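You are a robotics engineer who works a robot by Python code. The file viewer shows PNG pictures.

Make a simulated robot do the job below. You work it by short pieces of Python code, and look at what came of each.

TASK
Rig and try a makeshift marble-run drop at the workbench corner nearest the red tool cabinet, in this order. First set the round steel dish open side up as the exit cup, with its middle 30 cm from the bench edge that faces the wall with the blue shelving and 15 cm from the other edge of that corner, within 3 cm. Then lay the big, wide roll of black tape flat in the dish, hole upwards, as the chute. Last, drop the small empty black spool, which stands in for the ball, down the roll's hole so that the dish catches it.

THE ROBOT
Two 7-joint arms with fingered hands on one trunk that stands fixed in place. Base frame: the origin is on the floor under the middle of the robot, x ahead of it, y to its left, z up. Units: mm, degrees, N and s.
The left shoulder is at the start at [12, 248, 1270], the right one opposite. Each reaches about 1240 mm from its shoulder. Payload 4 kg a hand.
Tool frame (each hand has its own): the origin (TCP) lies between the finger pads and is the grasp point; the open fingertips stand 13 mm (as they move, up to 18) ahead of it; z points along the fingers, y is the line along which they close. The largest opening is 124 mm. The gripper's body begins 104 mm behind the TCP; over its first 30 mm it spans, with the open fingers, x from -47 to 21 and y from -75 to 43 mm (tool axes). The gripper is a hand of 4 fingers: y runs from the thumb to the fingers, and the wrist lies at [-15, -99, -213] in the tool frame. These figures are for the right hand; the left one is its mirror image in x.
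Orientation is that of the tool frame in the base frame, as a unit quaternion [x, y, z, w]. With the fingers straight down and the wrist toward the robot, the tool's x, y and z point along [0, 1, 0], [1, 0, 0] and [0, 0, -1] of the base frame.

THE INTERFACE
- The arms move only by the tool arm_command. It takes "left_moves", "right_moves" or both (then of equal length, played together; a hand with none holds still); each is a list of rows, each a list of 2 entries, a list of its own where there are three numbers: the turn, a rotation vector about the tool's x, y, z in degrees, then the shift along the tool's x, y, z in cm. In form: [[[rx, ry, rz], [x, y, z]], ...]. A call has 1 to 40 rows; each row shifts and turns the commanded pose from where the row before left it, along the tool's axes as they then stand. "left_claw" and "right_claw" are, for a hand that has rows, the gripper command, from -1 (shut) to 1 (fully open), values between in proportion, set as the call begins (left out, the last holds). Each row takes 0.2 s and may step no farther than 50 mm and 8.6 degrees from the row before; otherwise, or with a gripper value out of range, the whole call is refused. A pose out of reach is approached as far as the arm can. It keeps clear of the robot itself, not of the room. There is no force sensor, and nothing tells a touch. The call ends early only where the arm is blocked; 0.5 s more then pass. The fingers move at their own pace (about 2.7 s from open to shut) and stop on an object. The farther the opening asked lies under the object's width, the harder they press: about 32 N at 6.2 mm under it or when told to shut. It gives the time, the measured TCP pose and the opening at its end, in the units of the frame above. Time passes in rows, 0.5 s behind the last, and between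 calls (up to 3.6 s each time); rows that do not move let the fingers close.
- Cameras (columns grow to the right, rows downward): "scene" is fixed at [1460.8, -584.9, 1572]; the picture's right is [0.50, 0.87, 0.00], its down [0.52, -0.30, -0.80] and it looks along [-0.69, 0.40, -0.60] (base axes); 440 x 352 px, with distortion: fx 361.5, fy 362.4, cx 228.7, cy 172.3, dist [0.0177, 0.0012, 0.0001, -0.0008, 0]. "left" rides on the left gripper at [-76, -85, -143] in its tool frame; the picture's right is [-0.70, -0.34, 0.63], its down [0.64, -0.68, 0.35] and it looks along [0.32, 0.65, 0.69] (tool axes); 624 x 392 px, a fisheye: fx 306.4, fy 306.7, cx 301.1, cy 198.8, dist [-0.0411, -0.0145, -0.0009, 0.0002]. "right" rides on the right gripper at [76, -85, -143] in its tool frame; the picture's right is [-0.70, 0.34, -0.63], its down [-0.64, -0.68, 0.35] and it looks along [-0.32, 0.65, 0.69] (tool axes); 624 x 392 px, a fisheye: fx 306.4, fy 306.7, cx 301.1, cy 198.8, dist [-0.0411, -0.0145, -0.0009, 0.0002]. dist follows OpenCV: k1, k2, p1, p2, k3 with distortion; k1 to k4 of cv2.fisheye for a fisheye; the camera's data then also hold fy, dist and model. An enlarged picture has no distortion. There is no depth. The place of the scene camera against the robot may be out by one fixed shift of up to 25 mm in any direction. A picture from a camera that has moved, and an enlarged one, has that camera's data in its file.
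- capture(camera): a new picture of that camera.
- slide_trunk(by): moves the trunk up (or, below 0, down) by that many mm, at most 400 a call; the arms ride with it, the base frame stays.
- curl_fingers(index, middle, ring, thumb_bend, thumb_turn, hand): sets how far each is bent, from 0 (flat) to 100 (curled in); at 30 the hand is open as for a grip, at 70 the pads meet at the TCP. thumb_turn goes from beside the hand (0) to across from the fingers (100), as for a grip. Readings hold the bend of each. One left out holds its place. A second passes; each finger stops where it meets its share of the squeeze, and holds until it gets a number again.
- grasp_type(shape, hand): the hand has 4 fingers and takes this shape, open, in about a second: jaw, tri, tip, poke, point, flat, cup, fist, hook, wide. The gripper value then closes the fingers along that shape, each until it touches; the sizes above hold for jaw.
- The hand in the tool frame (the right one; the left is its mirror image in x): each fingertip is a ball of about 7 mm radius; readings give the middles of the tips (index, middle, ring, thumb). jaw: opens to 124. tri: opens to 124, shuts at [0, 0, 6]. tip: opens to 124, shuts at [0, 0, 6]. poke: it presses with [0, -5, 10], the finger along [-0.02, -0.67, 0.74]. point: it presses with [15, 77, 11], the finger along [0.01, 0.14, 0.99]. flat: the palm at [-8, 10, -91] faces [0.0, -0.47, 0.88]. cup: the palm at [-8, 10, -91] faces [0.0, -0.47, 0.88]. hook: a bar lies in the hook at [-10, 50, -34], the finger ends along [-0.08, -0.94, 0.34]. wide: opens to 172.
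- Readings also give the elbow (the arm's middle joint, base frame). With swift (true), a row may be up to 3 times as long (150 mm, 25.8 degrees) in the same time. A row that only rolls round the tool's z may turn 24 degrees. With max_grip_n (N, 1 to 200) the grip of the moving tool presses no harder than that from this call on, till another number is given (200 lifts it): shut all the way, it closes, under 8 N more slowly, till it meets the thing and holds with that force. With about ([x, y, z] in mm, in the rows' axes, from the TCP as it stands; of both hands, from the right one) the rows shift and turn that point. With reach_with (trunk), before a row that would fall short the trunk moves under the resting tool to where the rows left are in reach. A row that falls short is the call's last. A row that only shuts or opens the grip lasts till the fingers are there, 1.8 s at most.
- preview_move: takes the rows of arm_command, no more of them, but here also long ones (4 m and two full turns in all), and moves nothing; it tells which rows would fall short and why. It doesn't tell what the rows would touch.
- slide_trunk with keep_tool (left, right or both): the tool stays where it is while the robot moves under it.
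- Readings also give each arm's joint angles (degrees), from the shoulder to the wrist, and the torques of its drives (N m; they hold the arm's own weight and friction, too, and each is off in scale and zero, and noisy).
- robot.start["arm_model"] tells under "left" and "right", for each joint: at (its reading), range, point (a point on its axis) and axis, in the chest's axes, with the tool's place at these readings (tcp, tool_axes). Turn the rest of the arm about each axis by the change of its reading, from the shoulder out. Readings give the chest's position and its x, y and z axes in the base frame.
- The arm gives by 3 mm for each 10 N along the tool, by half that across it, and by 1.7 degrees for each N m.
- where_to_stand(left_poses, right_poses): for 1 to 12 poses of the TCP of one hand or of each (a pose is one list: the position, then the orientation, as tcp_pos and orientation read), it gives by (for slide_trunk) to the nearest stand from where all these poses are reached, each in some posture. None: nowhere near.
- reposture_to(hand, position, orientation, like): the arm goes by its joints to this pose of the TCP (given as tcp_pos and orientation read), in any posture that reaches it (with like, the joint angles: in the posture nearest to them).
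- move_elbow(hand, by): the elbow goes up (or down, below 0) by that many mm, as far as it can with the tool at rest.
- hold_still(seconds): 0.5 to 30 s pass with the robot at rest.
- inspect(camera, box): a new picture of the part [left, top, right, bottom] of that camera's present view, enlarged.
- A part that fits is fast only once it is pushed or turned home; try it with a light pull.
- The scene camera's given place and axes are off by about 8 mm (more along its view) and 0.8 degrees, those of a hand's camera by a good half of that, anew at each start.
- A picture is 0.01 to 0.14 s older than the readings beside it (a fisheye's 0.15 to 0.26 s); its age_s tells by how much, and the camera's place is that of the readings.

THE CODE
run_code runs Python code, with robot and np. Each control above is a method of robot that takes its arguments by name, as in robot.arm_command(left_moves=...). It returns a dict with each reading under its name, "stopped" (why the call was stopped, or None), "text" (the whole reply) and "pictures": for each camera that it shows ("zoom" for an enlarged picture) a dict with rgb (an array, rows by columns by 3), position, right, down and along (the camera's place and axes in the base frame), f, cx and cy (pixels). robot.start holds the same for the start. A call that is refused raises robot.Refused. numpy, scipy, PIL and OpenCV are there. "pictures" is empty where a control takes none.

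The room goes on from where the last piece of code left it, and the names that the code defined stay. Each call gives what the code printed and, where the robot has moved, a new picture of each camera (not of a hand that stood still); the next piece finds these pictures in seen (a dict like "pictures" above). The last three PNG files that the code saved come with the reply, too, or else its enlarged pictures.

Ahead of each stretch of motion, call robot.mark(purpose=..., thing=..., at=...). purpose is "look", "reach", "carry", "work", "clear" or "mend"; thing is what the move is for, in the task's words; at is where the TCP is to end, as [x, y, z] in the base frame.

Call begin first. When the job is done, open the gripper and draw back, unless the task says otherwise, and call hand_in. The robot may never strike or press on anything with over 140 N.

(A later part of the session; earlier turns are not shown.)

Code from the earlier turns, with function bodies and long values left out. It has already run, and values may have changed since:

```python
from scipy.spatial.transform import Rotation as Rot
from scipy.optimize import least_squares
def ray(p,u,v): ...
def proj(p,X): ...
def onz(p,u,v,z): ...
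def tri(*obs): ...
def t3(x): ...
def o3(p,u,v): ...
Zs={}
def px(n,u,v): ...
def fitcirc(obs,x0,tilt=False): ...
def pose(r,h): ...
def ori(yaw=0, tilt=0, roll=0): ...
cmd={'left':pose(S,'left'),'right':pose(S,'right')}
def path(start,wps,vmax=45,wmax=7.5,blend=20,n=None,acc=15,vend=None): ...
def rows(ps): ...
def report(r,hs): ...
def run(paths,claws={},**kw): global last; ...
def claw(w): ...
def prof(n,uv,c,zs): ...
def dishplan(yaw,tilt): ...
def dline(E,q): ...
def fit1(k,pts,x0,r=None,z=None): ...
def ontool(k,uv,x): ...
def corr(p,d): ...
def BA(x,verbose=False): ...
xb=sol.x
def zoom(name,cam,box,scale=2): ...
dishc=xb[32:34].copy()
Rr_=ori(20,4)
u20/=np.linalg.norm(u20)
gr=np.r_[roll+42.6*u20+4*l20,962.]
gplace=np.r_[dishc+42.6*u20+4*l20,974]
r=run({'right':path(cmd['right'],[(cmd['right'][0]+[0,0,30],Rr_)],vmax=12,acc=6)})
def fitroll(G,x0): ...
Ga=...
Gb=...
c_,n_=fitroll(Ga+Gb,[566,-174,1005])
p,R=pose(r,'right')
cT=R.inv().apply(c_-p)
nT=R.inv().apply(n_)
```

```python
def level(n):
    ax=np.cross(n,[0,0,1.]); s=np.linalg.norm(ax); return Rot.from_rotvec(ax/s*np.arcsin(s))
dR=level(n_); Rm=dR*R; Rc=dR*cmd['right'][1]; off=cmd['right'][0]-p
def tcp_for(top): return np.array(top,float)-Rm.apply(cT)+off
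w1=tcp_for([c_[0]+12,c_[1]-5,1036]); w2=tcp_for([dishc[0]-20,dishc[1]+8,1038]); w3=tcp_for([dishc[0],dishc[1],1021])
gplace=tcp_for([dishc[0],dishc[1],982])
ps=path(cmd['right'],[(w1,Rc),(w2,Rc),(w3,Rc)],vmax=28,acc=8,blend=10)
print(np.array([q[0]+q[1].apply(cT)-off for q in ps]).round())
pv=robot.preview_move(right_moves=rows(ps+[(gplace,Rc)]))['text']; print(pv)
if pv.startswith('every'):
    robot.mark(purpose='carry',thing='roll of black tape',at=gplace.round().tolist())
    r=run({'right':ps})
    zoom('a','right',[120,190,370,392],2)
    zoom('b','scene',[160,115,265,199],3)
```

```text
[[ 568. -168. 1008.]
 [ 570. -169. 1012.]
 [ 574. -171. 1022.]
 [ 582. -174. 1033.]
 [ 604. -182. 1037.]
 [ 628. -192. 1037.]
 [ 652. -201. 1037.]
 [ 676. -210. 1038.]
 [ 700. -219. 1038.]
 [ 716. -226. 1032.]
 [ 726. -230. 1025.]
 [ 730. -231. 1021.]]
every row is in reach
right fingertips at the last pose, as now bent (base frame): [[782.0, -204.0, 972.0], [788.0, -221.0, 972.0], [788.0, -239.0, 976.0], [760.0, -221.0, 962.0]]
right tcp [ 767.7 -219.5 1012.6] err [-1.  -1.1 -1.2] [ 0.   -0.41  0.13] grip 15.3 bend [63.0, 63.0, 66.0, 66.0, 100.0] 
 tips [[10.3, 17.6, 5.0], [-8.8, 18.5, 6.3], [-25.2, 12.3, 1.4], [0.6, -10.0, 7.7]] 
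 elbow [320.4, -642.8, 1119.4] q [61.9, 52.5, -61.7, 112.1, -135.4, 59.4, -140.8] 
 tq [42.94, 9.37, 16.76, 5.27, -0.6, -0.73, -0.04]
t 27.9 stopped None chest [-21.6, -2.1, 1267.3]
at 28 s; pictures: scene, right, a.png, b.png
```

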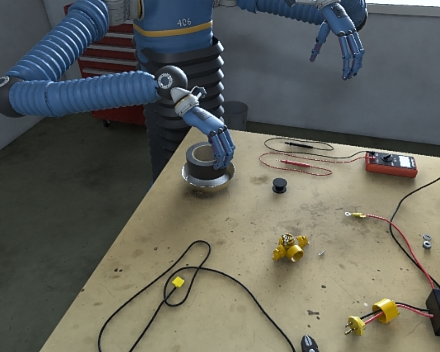

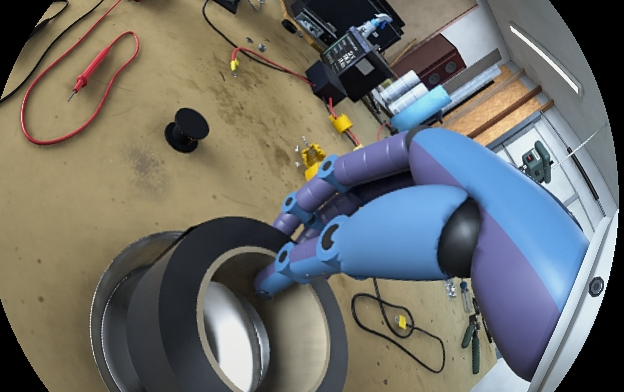

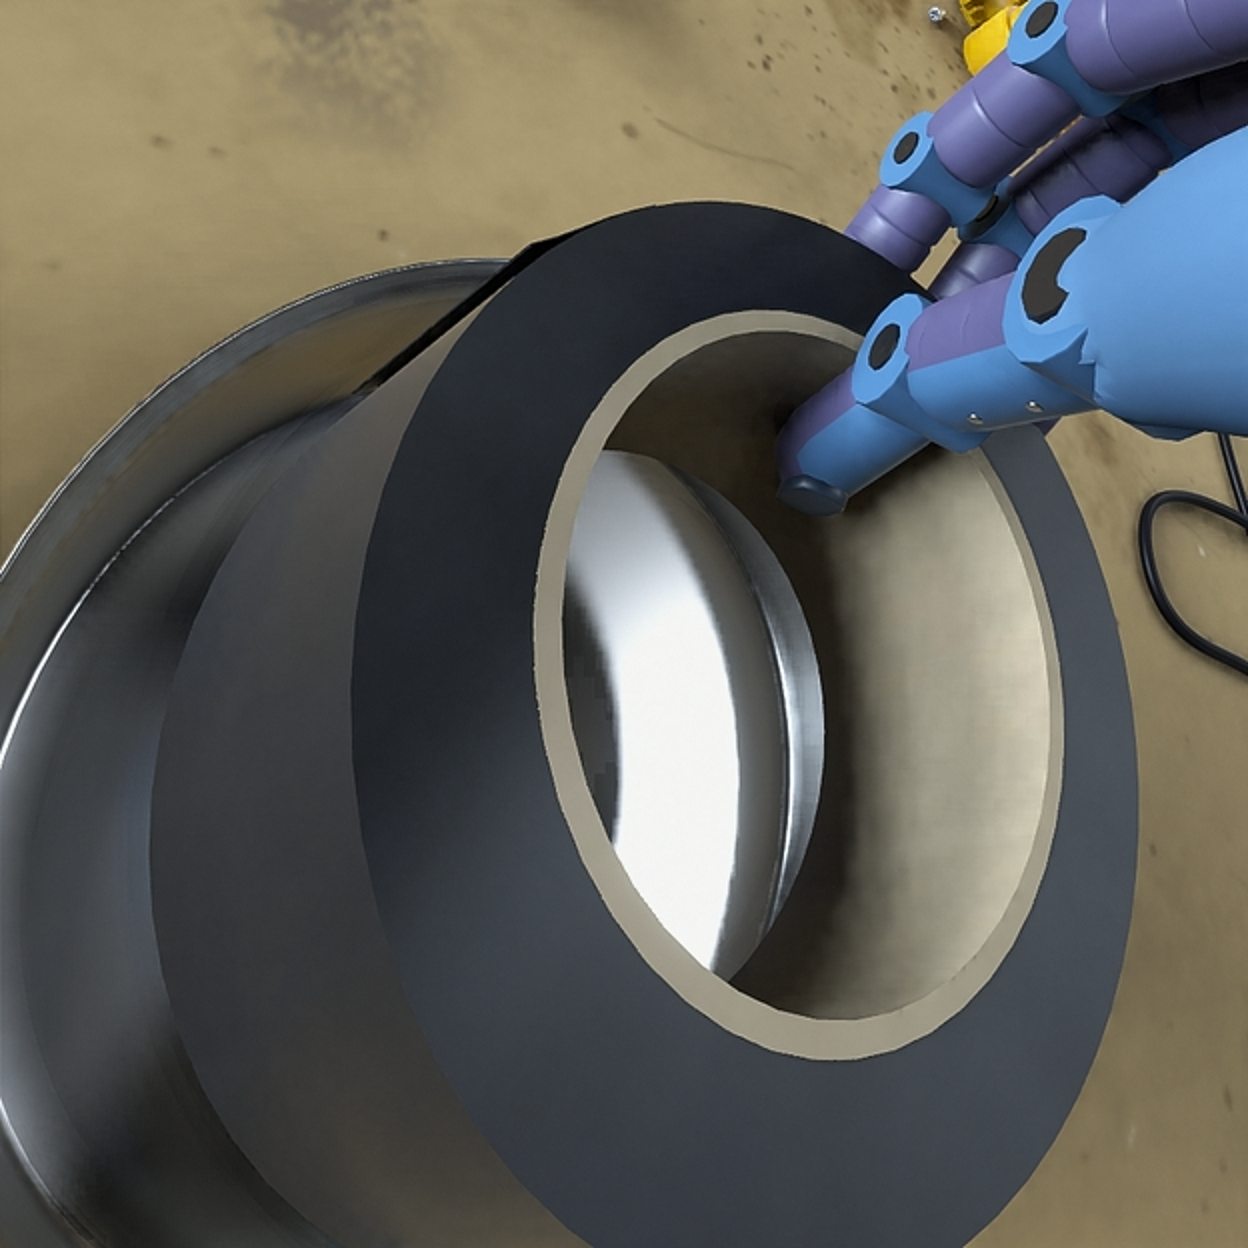

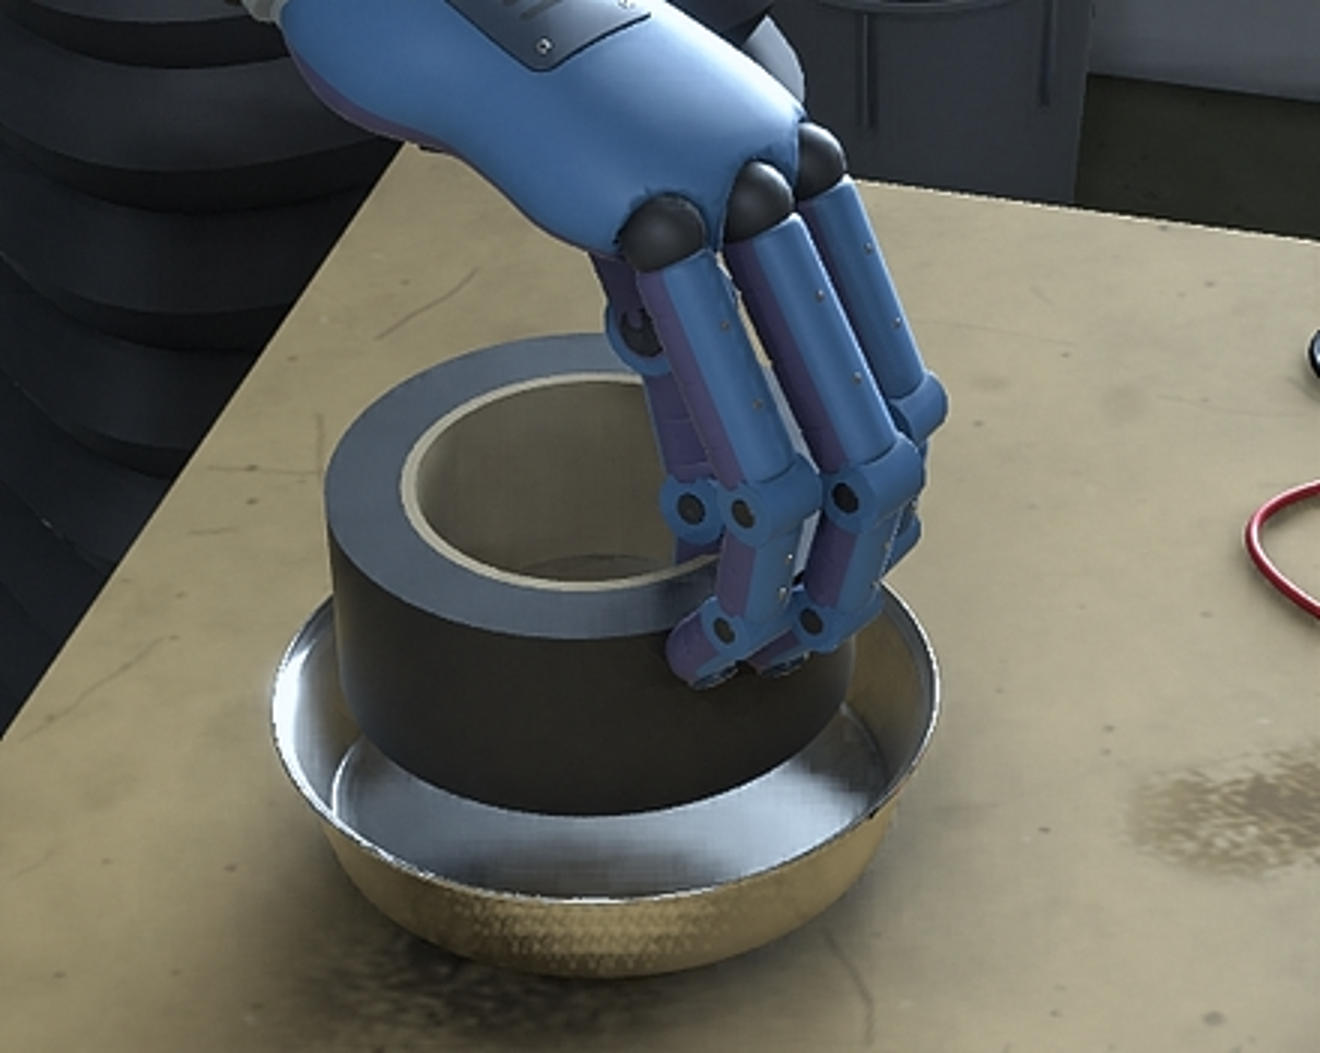

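```python
Ga=[('a',57.5,0,[(705,201),(600,221),(490,300),(400,445),(358,600),(352,750),(385,930),(460,1095),(560,1225),(800,216),(900,266),(1080,515),(1122,650),(1139,810),(1118,975),(1060,1130),(985,1225)]),
('a',37.5,0,[(770,331),(685,355),(608,438),(567,550),(565,685),(598,815),(665,928),(755,997),(840,1020),(930,995),(1010,915),(1048,770),(1040,620),(1000,490)]),
('a',57.5,-47.6,[(300,455),(203,600),(158,750),(152,900),(192,1060),(260,1170),(340,1238)]),
('a',37.5,-47.6,[(615,450),(700,483),(780,568),(823,700),(813,830),(760,945)])]
Gb=[('b',57.5,0,[(325,495),(360,415),(450,358),(570,334),(370,577),(460,622),(580,638)]),('b',57.5,-47.6,[(355,720),(420,780),(510,809),(600,816),(720,795),(810,742)])]
fitroll(Ga,[730,-231,1020]); c_,n_=fitroll(Ga+Gb,[730,-231,1020])
da=[(470,259),(380,269),(280,309),(180,372),(90,455),(10,558)]
db=[(272,705),(300,628),(290,785),(360,850),(470,890),(590,903),(720,888),(830,840),(910,770),(941,690),(915,620)]
print(fitcirc({'a':da,'b':db},[730,-231,964,75])); print(fit1('b',db,[730,-231,75],z=963.8),fit1('a',da,[730,-231,964],r=75))
print(fitcirc({'a':[(340,400),(220,460),(130,542),(60,635),(5,750),(10,1120),(70,1215)],'b':[(335,790),(345,755),(845,705),(885,770)]},[730,-231,935,63]))
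p,R=pose(r,'right'); cT=R.inv().apply(c_-p); nT=R.inv().apply(n_); print(cT,nT)
print([round(float((p+R.apply(t)-c_)@n_),1) for t in r['right_fingertips']])
```

```text
top centre [ 730.2 -232.9 1022.7] n [ 0.01  -0.006  1.   ] tilt 0.7 toward -30.0 rms 0.48
top centre [ 730.4 -233.  1022.3] n [ 0.009 -0.005  1.   ] tilt 0.6 toward -27.0 rms 0.43
(array([ 729.842, -231.589,  963.816,   75.06 ]), np.float64(0.44))
(array([ 729.9, -231.8,   74.9]), np.float64(0.49)) (array([ 729.6, -231.6,  965.1]), np.float64(0.2))
(array([ 730.523, -231.648,  934.09 ,   63.549]), np.float64(0.2))
[ -0.16416345 -36.15873317 -18.93228033] [-0.0315207   0.2462274  -0.96869939]
[-10.3, -10.7, -7.0, -19.4]
at 28 s; pictures: none, as the robot has not moved
```

```python
tg=cmd['right'][0]+[-0.5,1.4,-42]
r=run({'right':path(cmd['right'],[(tg,level(n_)*cmd['right'][1])],vmax=12,acc=6,vend=2.5)})
zoom('a','right',[120,190,370,392],2)
zoom('b','scene',[160,115,265,199],3)
```

```text
right tcp [ 767.2 -218.7  974.3] err [-1.  -1.7  2.5] [ 0.21 -0.56  0.2 ] grip 12.7 bend [62.0, 64.0, 67.0, 68.0, 100.0] 
 tips [[4.2, 19.0, 5.2], [-10.1, 17.1, 4.9], [-24.7, 11.9, 1.2], [-0.8, -9.3, 7.4]] 
 elbow [313.4, -639.4, 1105.6] q [59.0, 52.3, -62.7, 111.6, -139.4, 56.7, -139.6] 
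 tq [35.19, 9.16, 11.84, 6.06, 0.4, -0.07, -0.02]
t 29.6 stopped None chest [-22.3, -1.0, 1268.4]
at 30 s; pictures: scene, right, a.png, b.png
```

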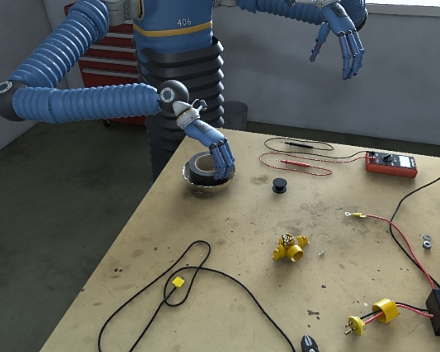

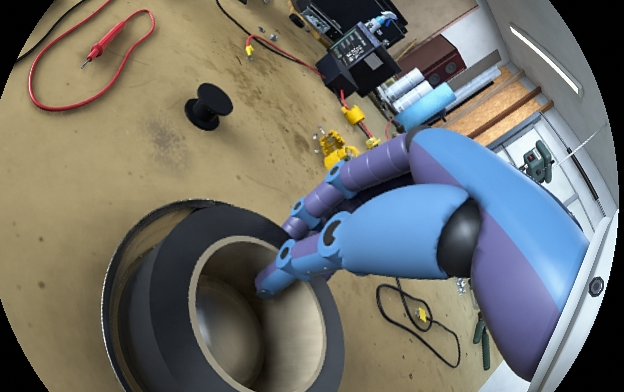

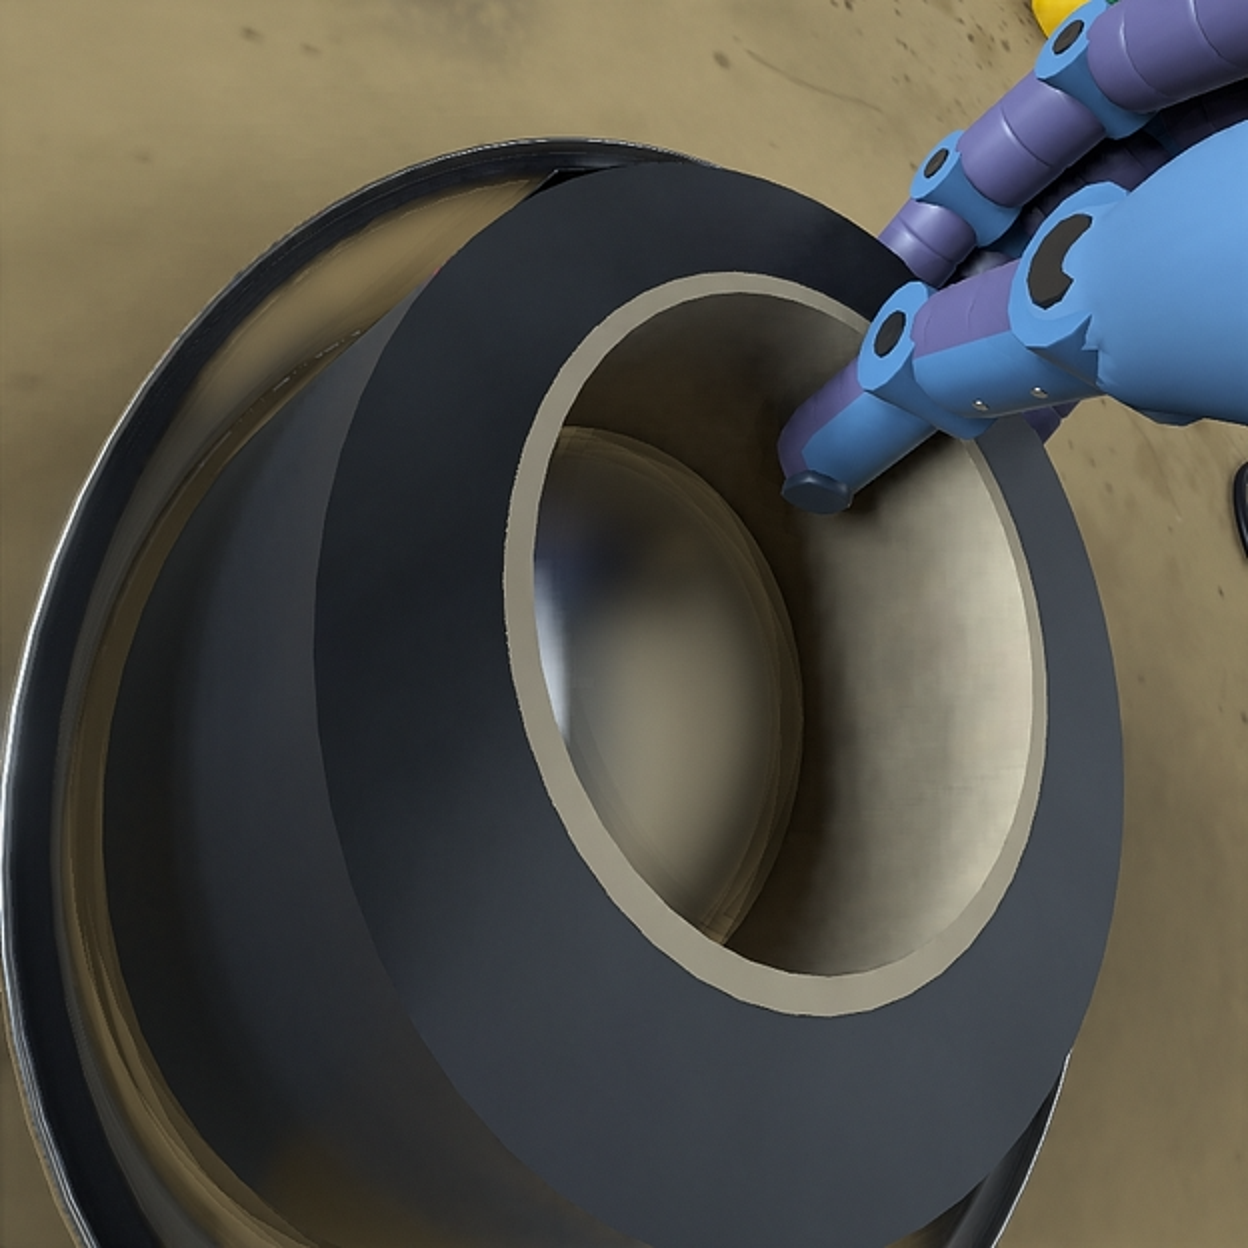

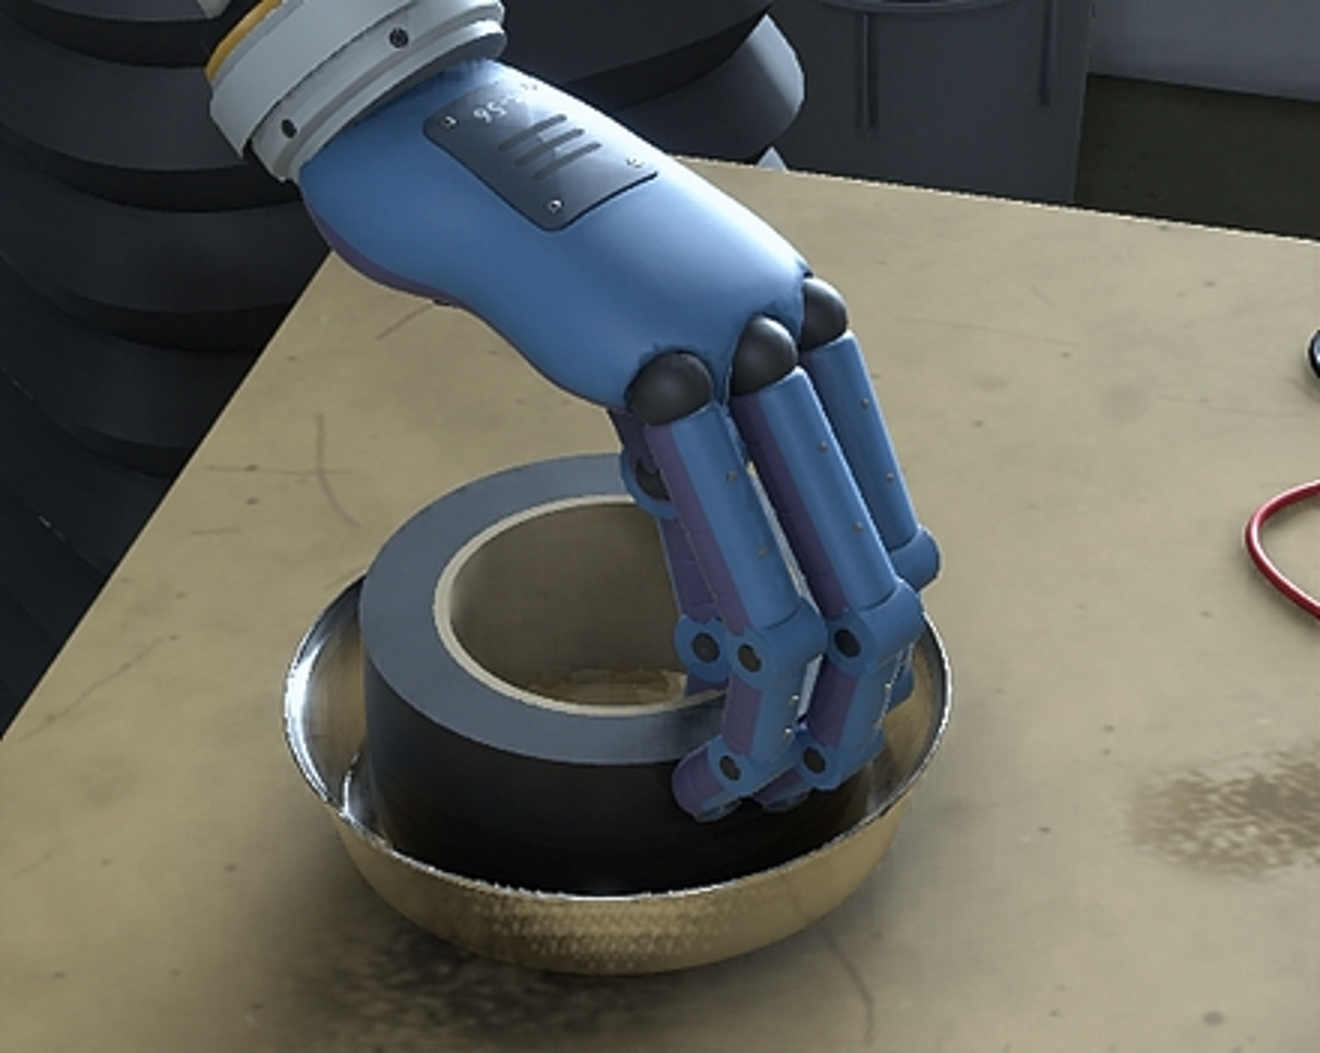

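```python
Ga=[('a',57.5,0,[(680,161),(560,181),(450,262),(360,400),(320,550),(316,700),(350,890),(420,1040),(520,1170),(620,1240),(800,193),(880,240),(1060,485),(1110,650),(1124,790),(1105,950),(1050,1100),(960,1200)]),
('a',37.5,0,[(735,293),(650,320),(580,395),(538,520),(536,640),(570,760),(640,875),(730,947),(830,975),(920,948),(990,875),(1030,740),(1022,600),(985,475)]),
('a',57.5,-47.6,[(270,420),(160,570),(110,720),(105,860),(140,1020),(210,1130)]),
('a',37.5,-47.6,[(570,426),(680,460),(760,555),(801,690),(790,820),(740,925)])]
Gb=[('b',57.5,0,[(360,610),(395,535),(480,477),(600,454),(400,695),(490,745),(610,763)])]
fitroll(Ga,[730,-231,985]); c_,n_=fitroll(Ga+Gb,[730,-231,985])
da=[(560,138),(440,158),(320,213),(200,315),(100,455),(30,630),(0,850),(20,1060),(85,1235),(1070,1060),(1025,1190),(670,149)]
db=[(282,700),(310,625),(300,778),(370,845),(480,887),(600,899),(730,884),(840,836),(920,767),(952,690),(930,620)]
print(fitcirc({'a':da,'b':db},[730,-231,964,75],True)[0].tolist())
```

```text
top centre [ 726.8 -223.9  985.4] n [0.03  0.005 1.   ] tilt 1.7 toward 10.0 rms 0.36
top centre [ 727.1 -224.4  984.7] n [ 0.023 -0.001  1.   ] tilt 1.3 toward -2.0 rms 0.49
[728.595, -227.847, 963.296, 75.309, 0.0, -0.02]
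at 30 s; pictures: none, as the robot has not moved
```

```python
p0,Rn=cmd['right']
spool=xb[35:37].copy(); Rs=ori(20,3)
gs=np.r_[spool-5*u20,941.5]
upv=np.r_[-2*u20,50]
robot.mark(purpose='clear',thing='roll of black tape',at=(p0+upv).round().tolist())
ps=[(p0+[0,0,dz],Rn) for dz in (0,1.5,3,4)]
r=run({'right':ps},{'right':claw(36)})
ps=path(cmd['right'],[(p0+upv,Rn),(gs+[-25,-35,85],Rs),(gs+[0,0,45],Rs)],vmax=36,acc=10,blend=12)
print(np.array([q[0] for q in ps]).round())
pv=robot.preview_move(right_moves=rows(ps+[(gs,Rs)]))['text']; print(pv)
zoom('a','right',[120,190,370,392],2)
zoom('b','scene',[160,115,265,199],3)
```

```text
right tcp [ 767.  -216.6  972.7] err [-1.2  0.4 -3.1] [ 0.06 -0.18  0.19] grip 29.5 bend [58.0, 59.0, 62.0, 63.0, 100.0] 
 tips [[5.4, 27.0, 5.1], [-9.1, 24.4, 5.4], [-24.9, 19.4, 0.1], [0.1, -18.5, 7.1]] 
 elbow [314.4, -636.7, 1104.9] q [59.2, 52.1, -62.7, 111.5, -139.2, 57.1, -139.6] 
 tq [41.39, 10.23, 15.54, 4.94, -0.43, -0.5, -0.17]
t 30.8 stopped None chest [-21.9, -0.8, 1268.3]
[[ 768. -217.  976.]
 [ 768. -217.  983.]
 [ 767. -217.  999.]
 [ 770. -213. 1018.]
 [ 784. -188. 1023.]
 [ 801. -160. 1024.]
 [ 819. -131. 1026.]
 [ 834. -107. 1018.]
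 [ 845.  -92. 1002.]
 [ 852.  -82.  992.]
 [ 855.  -78.  986.]]
every row is in reach
right fingertips at the last pose, as now bent (base frame): [[879.0, -61.0, 937.0], [882.0, -77.0, 938.0], [886.0, -92.0, 942.0], [831.0, -86.0, 932.0]]
at 31 s; pictures: scene, right, a.png, b.png
```

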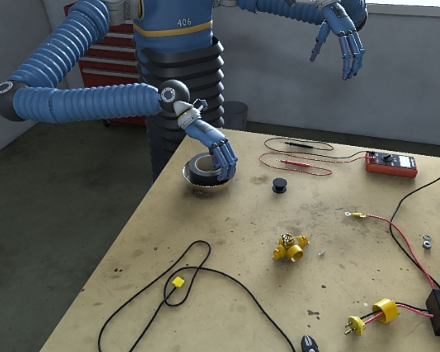

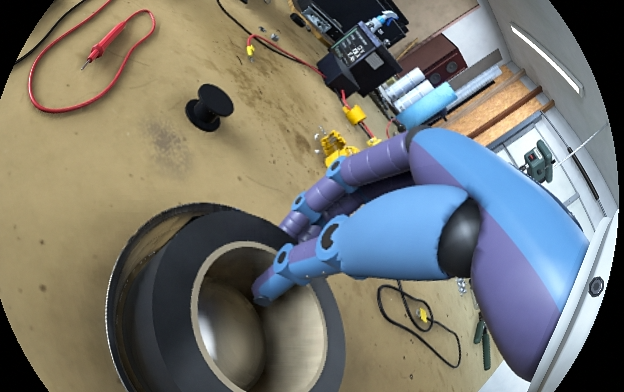

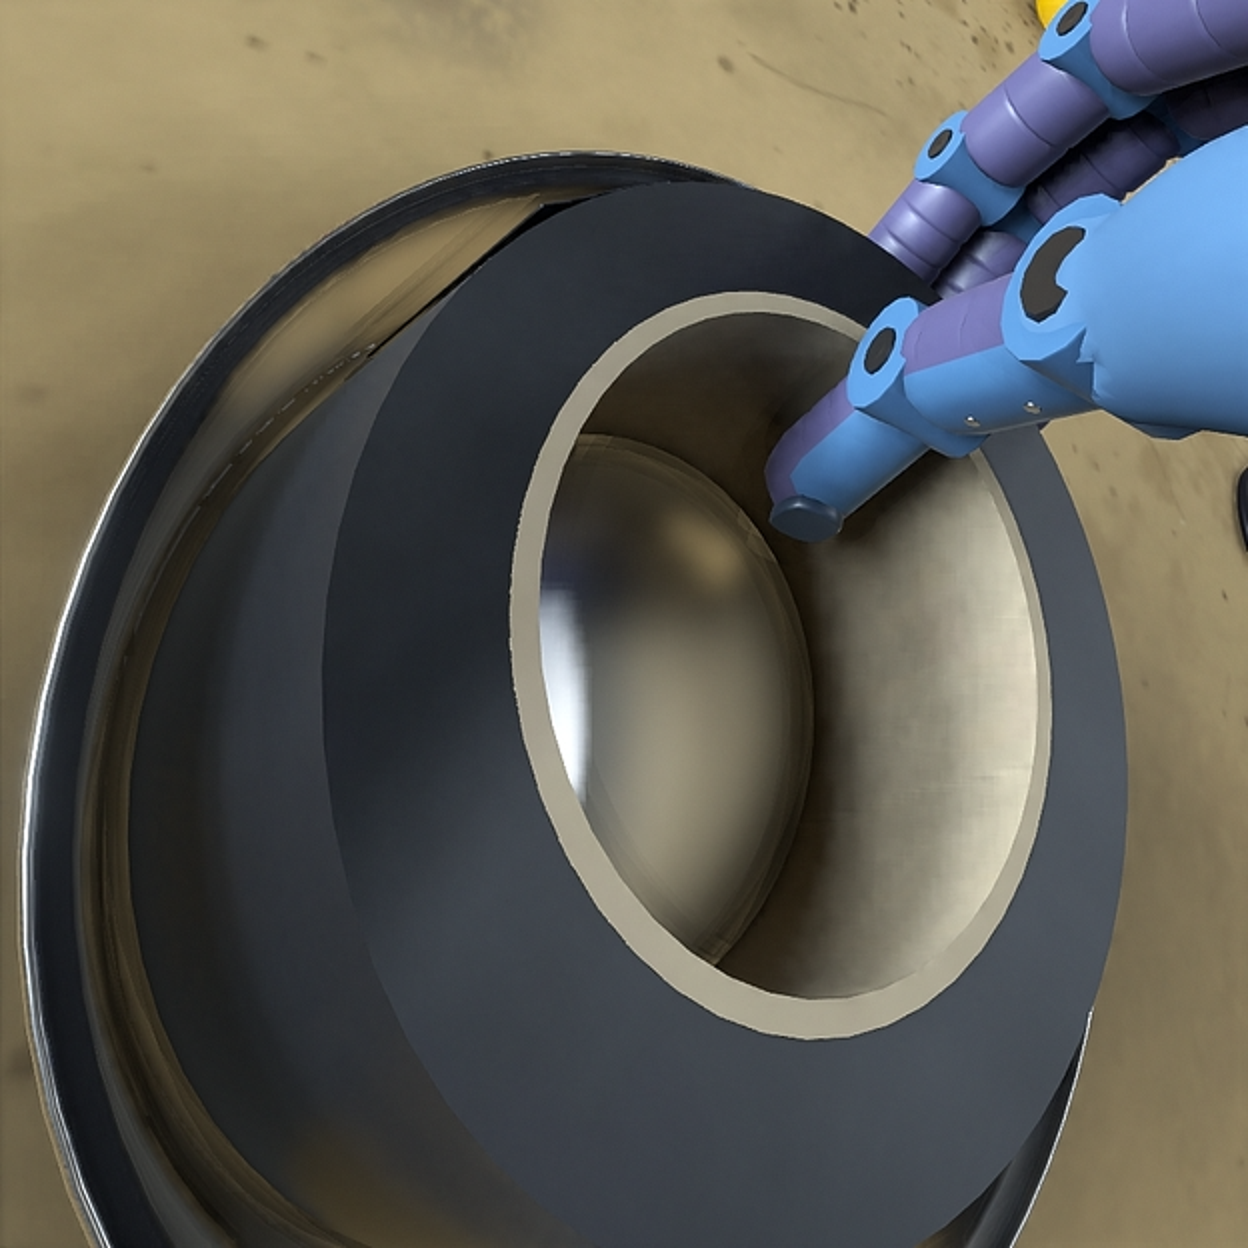

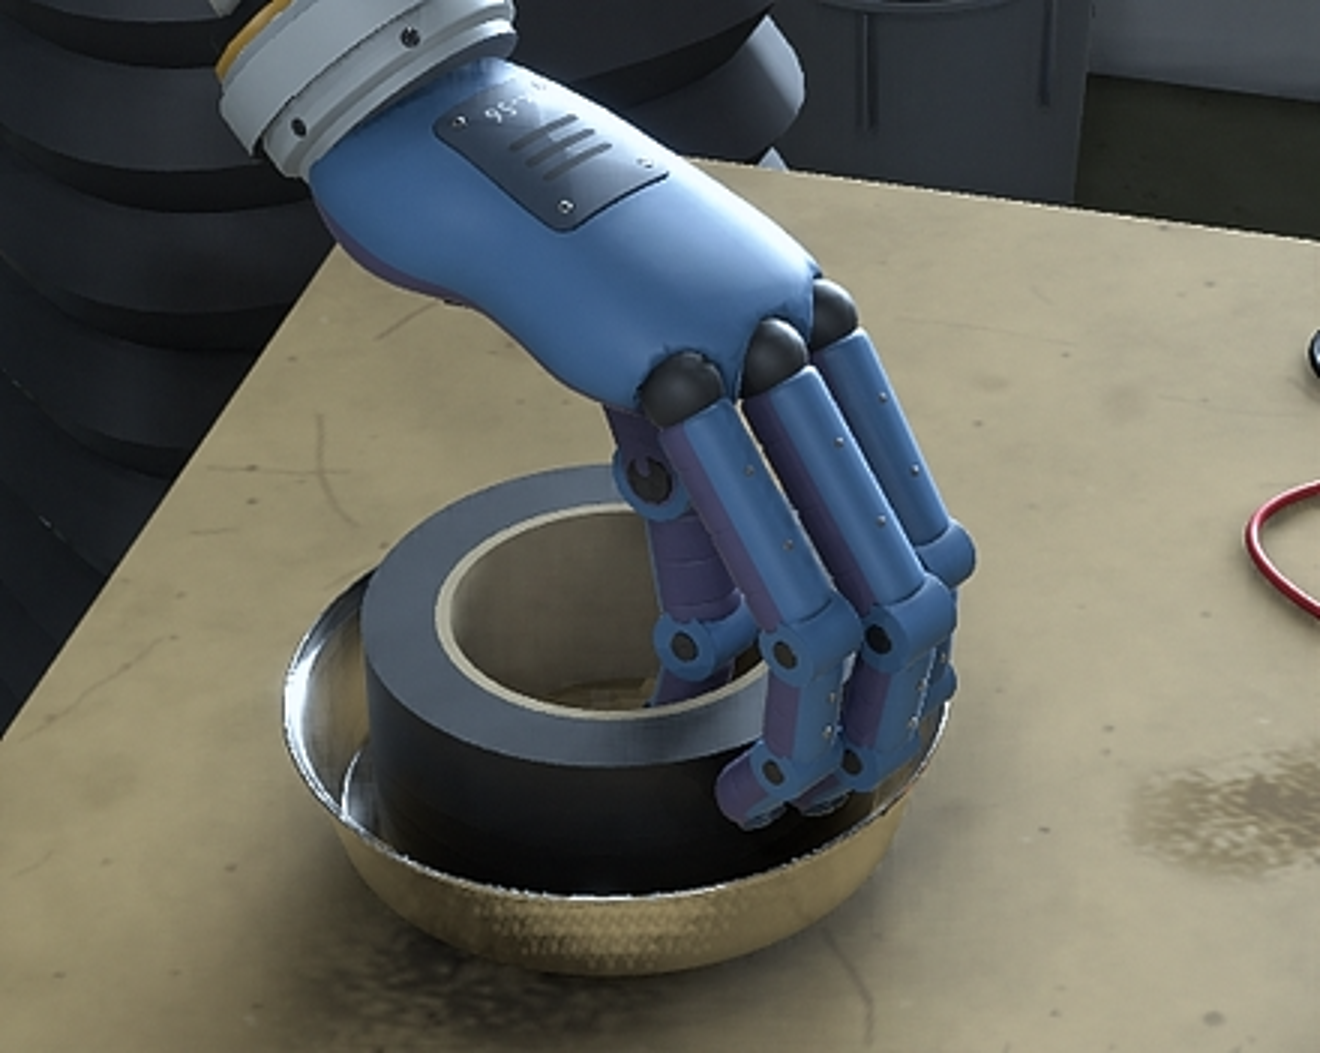

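```python
robot.mark(purpose='reach',thing='small black spool',at=gs.round().tolist())
r=run({'right':ps},{'right':claw(66)})
zoom('a','right',[200,190,360,350],2)
zoom('b','scene',[165,120,305,232],3)
```

```text
right tcp [852.2 -78.9 985.7] err [-2.9 -1.4 -0.8] [ 0.04 -0.45  0.2 ] grip 66.9 bend [49.0, 49.0, 49.0, 48.0, 100.0] 
 tips [[8.3, 40.0, 5.6], [-9.5, 39.0, 4.7], [-24.9, 39.8, 0.2], [-0.1, -40.7, 6.3]] 
 elbow [441.7, -499.5, 1114.0] q [69.1, 32.3, -67.1, 92.4, -131.5, 67.8, -143.2] 
 tq [52.61, 2.79, 15.39, 5.5, -0.29, -0.58, -0.13]
t 34.1 stopped None chest [-21.6, -0.1, 1266.1]
at 34 s; pictures: scene, right, a.png, b.png
```

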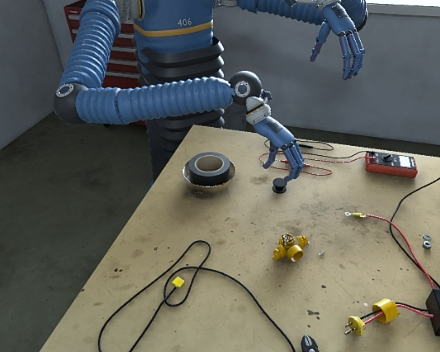

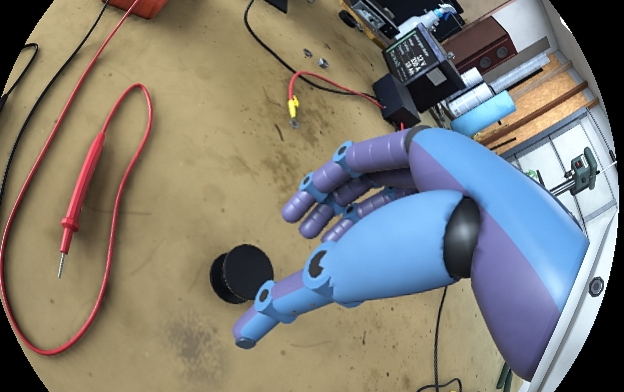

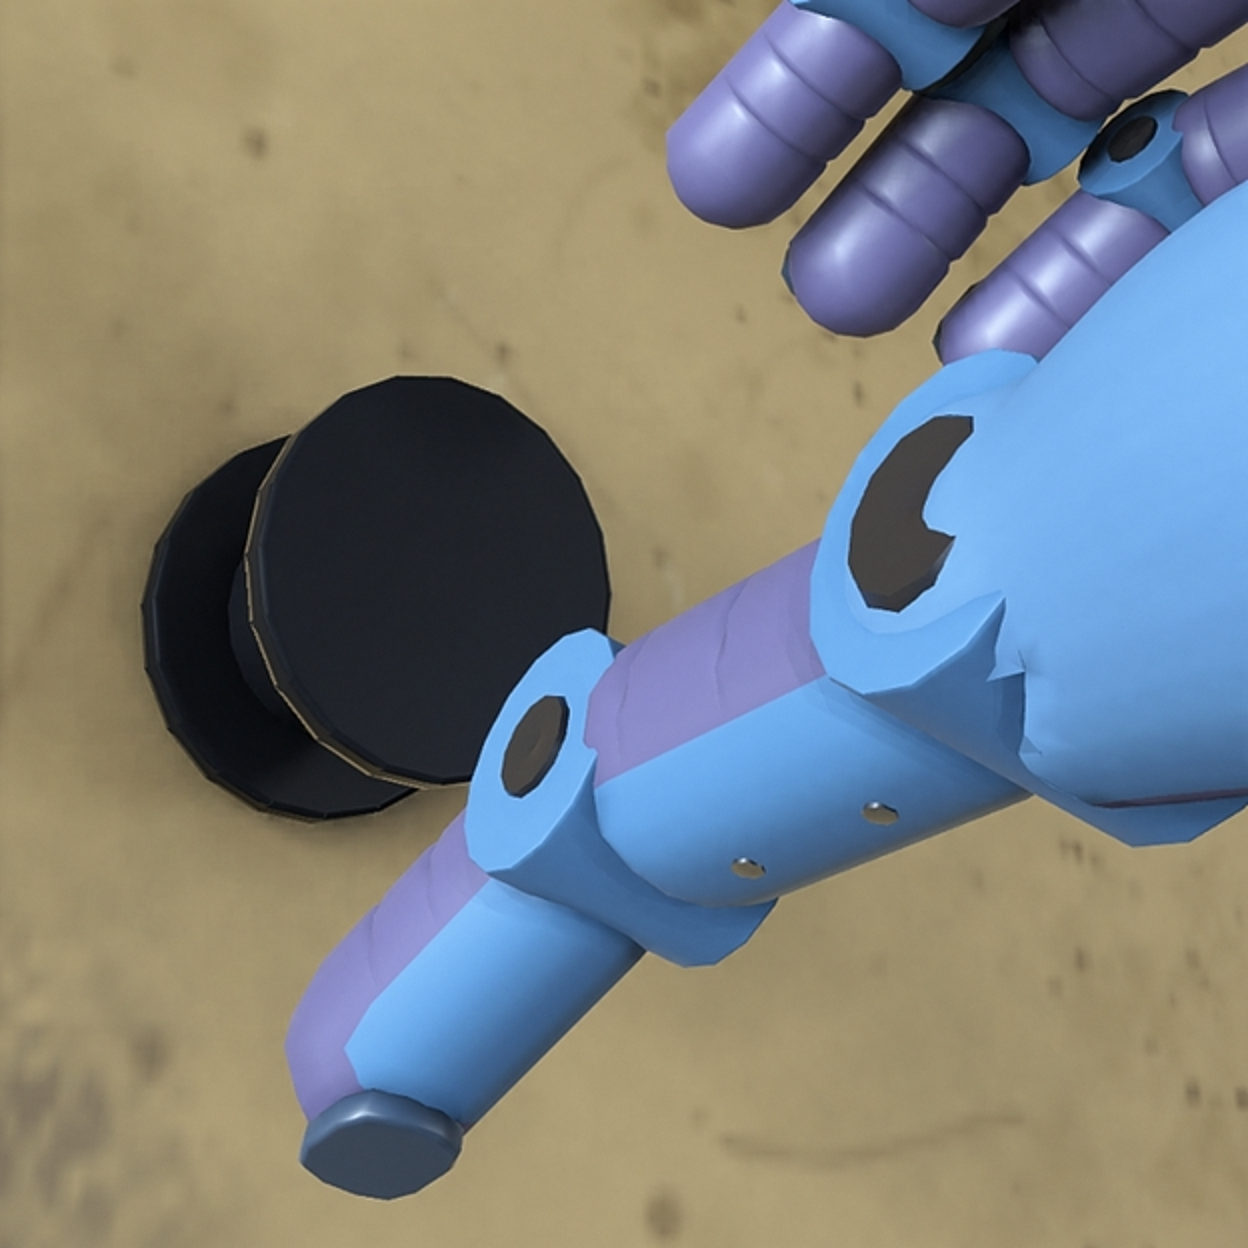

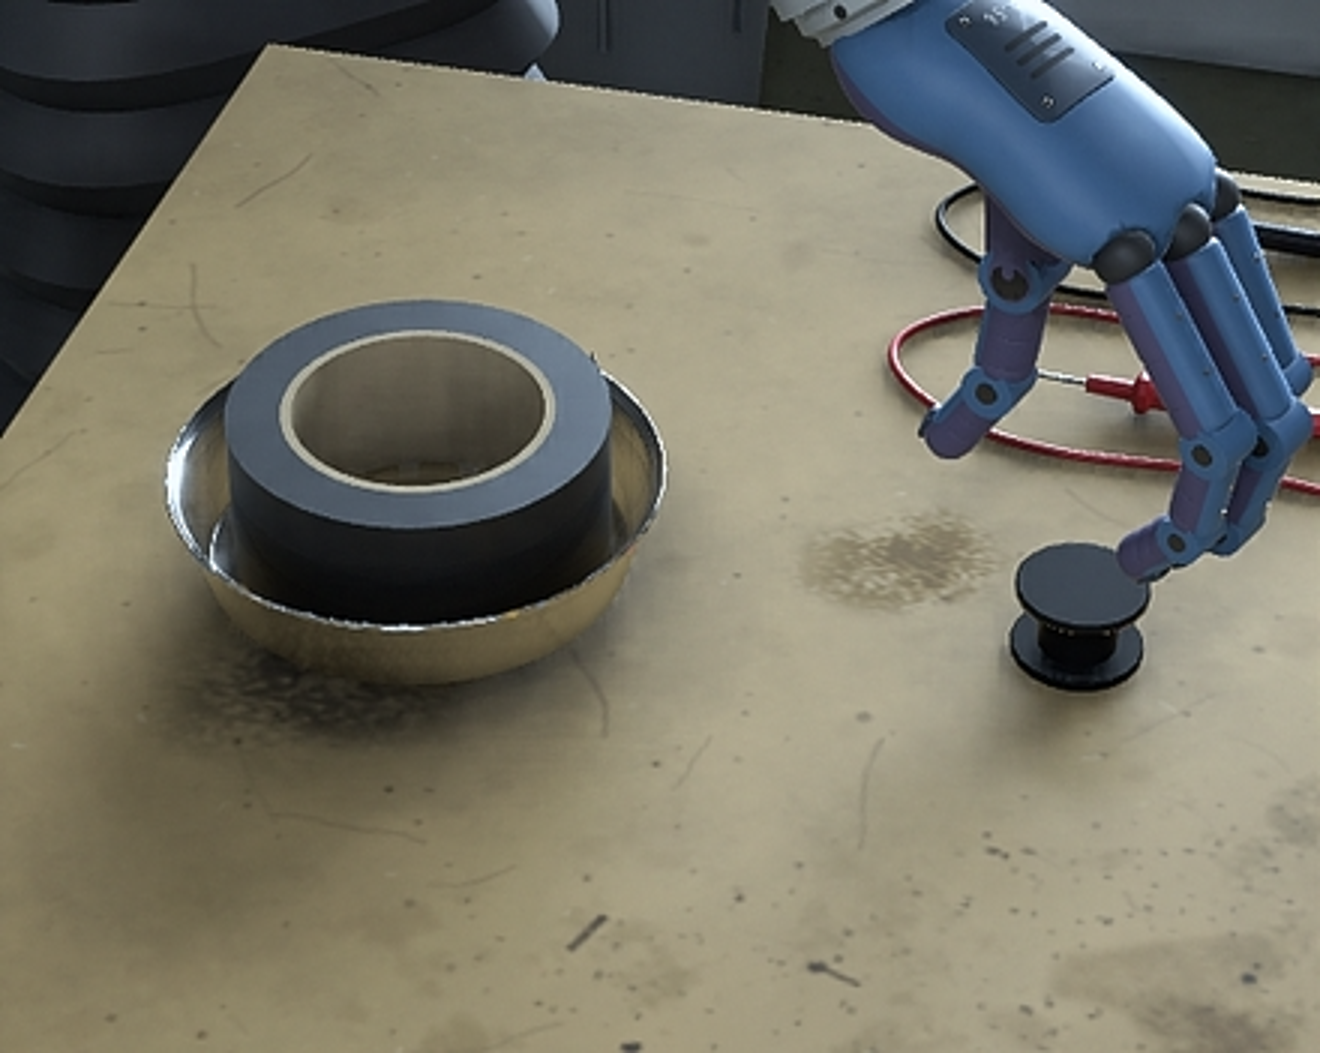

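```python
sa=[(398,377),(452,377),(503,400),(548,435),(580,485),(603,540),(610,595),(345,392),(300,428),(268,485),(255,545),(262,610),(285,672),(325,725),(375,765),(430,782)]
sb_=[(1015,582),(1040,552),(1082,543),(1040,614),(1085,623),(1130,613),(1148,590)]
print(fitcirc({'a':sa,'b':sb_},[860,-76,947,19.7]),fit1('a',sa,[860,-76,19],z=946.7))
print('bottom',fit1('a',[(185,497),(156,545),(141,606),(147,672),(168,730),(208,782),(258,810),(320,822),(380,812)],[860,-76,19],z=922.5))
Gb=[('b',57.5,0,[(225,415),(260,350),(340,309),(425,299),(520,315),(590,360),(611,410),(580,475),(500,517),(410,528),(320,513),(250,470)]),
('b',37.5,0,[(292,412),(330,359),(420,337),(505,358),(545,408),(505,464),(415,486),(330,464)])]
c_,n_=fitroll(Gb,[728,-225,983])
print(fit1('b',Gb[0][3],[728,-225,57],z=982.5),fit1('b',[(167,485),(190,417),(195,555),(280,609),(400,630),(520,613),(615,560),(667,470),(640,402)],[728,-228,75],z=963.8))
```

```text
(array([859.507, -75.527, 946.809,  19.618]), np.float64(0.51)) (array([859.6, -75.5,  19.8]), np.float64(0.15))
bottom (array([859.6, -75.7,  19.8]), np.float64(0.11))
top centre [ 723.7 -223.8  979.9] n [0.019 0.019 1.   ] tilt 1.5 toward 44.0 rms 0.26
(array([ 726.7, -225.3,   57.6]), np.float64(0.74)) (array([ 730.6, -228.8,   75. ]), np.float64(0.5))
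at 34 s; pictures: none, as the robot has not moved
```

```python
p,R=pose(r,'right')
for x in (8,10,12,14): print(x,ontool('a',(535,745),x),ontool('b',(985,392),-x+2))
print('tip',ontool('a',(378,1072),0),ontool('b',(948,436),0))
print('ring dip',[ontool('a',(1132,138),x) for x in (-16,-18,-20)],[ontool('b',(1178,542),x) for x in (-34,-36,-38)])
```

```text
8 [  8.  -23.9 -10. ] [ -6.  -25.7 -19.7]
10 [ 10.  -25.7 -14. ] [ -8.  -24.4 -21.3]
12 [ 12.  -27.4 -18.1] [-10.  -23.1 -22.9]
14 [ 14.  -29.1 -22.2] [-12.  -21.7 -24.5]
tip [  0. -43.   7.] [  0.  -42.5   5.6]
ring dip [array([-16. ,  52.3, -21.9]), array([-18. ,  55.3, -19.2]), array([-20. ,  58.3, -16.5])] [array([-34. ,  56.3, -17.6]), array([-36. ,  57.4, -19.3]), array([-38. ,  58.6, -21. ])]
at 34 s; pictures: none, as the robot has not moved
```

```python
spool=np.array([859.6,-75.6]); Rs=ori(20,4.5)
gs=np.r_[spool-4.5*u20,941.7]
err=p-cmd['right'][0]
robot.mark(purpose='reach',thing='small black spool',at=gs.round().tolist())
r=run({'right':path(cmd['right'],[(gs-err+[0,0,0.5],Rs)],vmax=15,acc=7,vend=4)})
p,R=pose(r,'right'); print((p+R.apply(r['right_fingertips'])).round(1), gs)
if np.linalg.norm(p-gs)<3.5 and not r['stopped']:
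    r=run({'right':[cmd['right']]*2},{'right':claw(22)},max_grip_n=12)
zoom('a','right',[215,180,345,320],2)
zoom('b','scene',[245,150,320,210],3)
```

```text
right tcp [857.1 -75.8 941.7] err [-1.1 -0.  -1.3] [-0.15  0.03  0.29] grip 66.9 bend [49.0, 49.0, 49.0, 48.0, 100.0] 
 tips [[8.3, 40.0, 5.6], [-9.5, 39.0, 4.7], [-24.9, 39.8, 0.2], [-0.1, -40.7, 6.3]] 
 elbow [436.1, -494.9, 1094.9] q [66.7, 31.9, -68.4, 91.0, -134.4, 63.9, -142.6] 
 tq [50.76, 3.83, 14.91, 6.45, -0.5, -0.6, -0.07]
t 35.8 stopped None chest [-21.6, -0.1, 1266.1]
[[892.  -54.  939.2]
 [897.2 -71.1 940. ]
 [903.  -85.4 944.6]
 [819.5 -89.8 932.3]] [855.37138321 -77.13909064 941.7       ]
right tcp [856.6 -75.8 941.4] err [-1.6 -0.  -1.6] [-0.15  0.03  0.29] grip 33.0 bend [60.0, 59.0, 62.0, 59.0, 100.0] 
 tips [[7.9, 22.7, 5.1], [-9.6, 24.2, 4.0], [-25.2, 19.2, -0.1], [-1.0, -24.6, 7.1]] 
 elbow [436.1, -494.9, 1094.9] q [66.6, 32.0, -68.4, 91.1, -134.5, 63.9, -142.5] 
 tq [51.56, 3.08, 15.0, 5.62, -0.34, -0.41, -0.15]
t 37.3 stopped None chest [-21.6, 0.0, 1266.1]
at 37 s; pictures: scene, right, a.png, b.png
```

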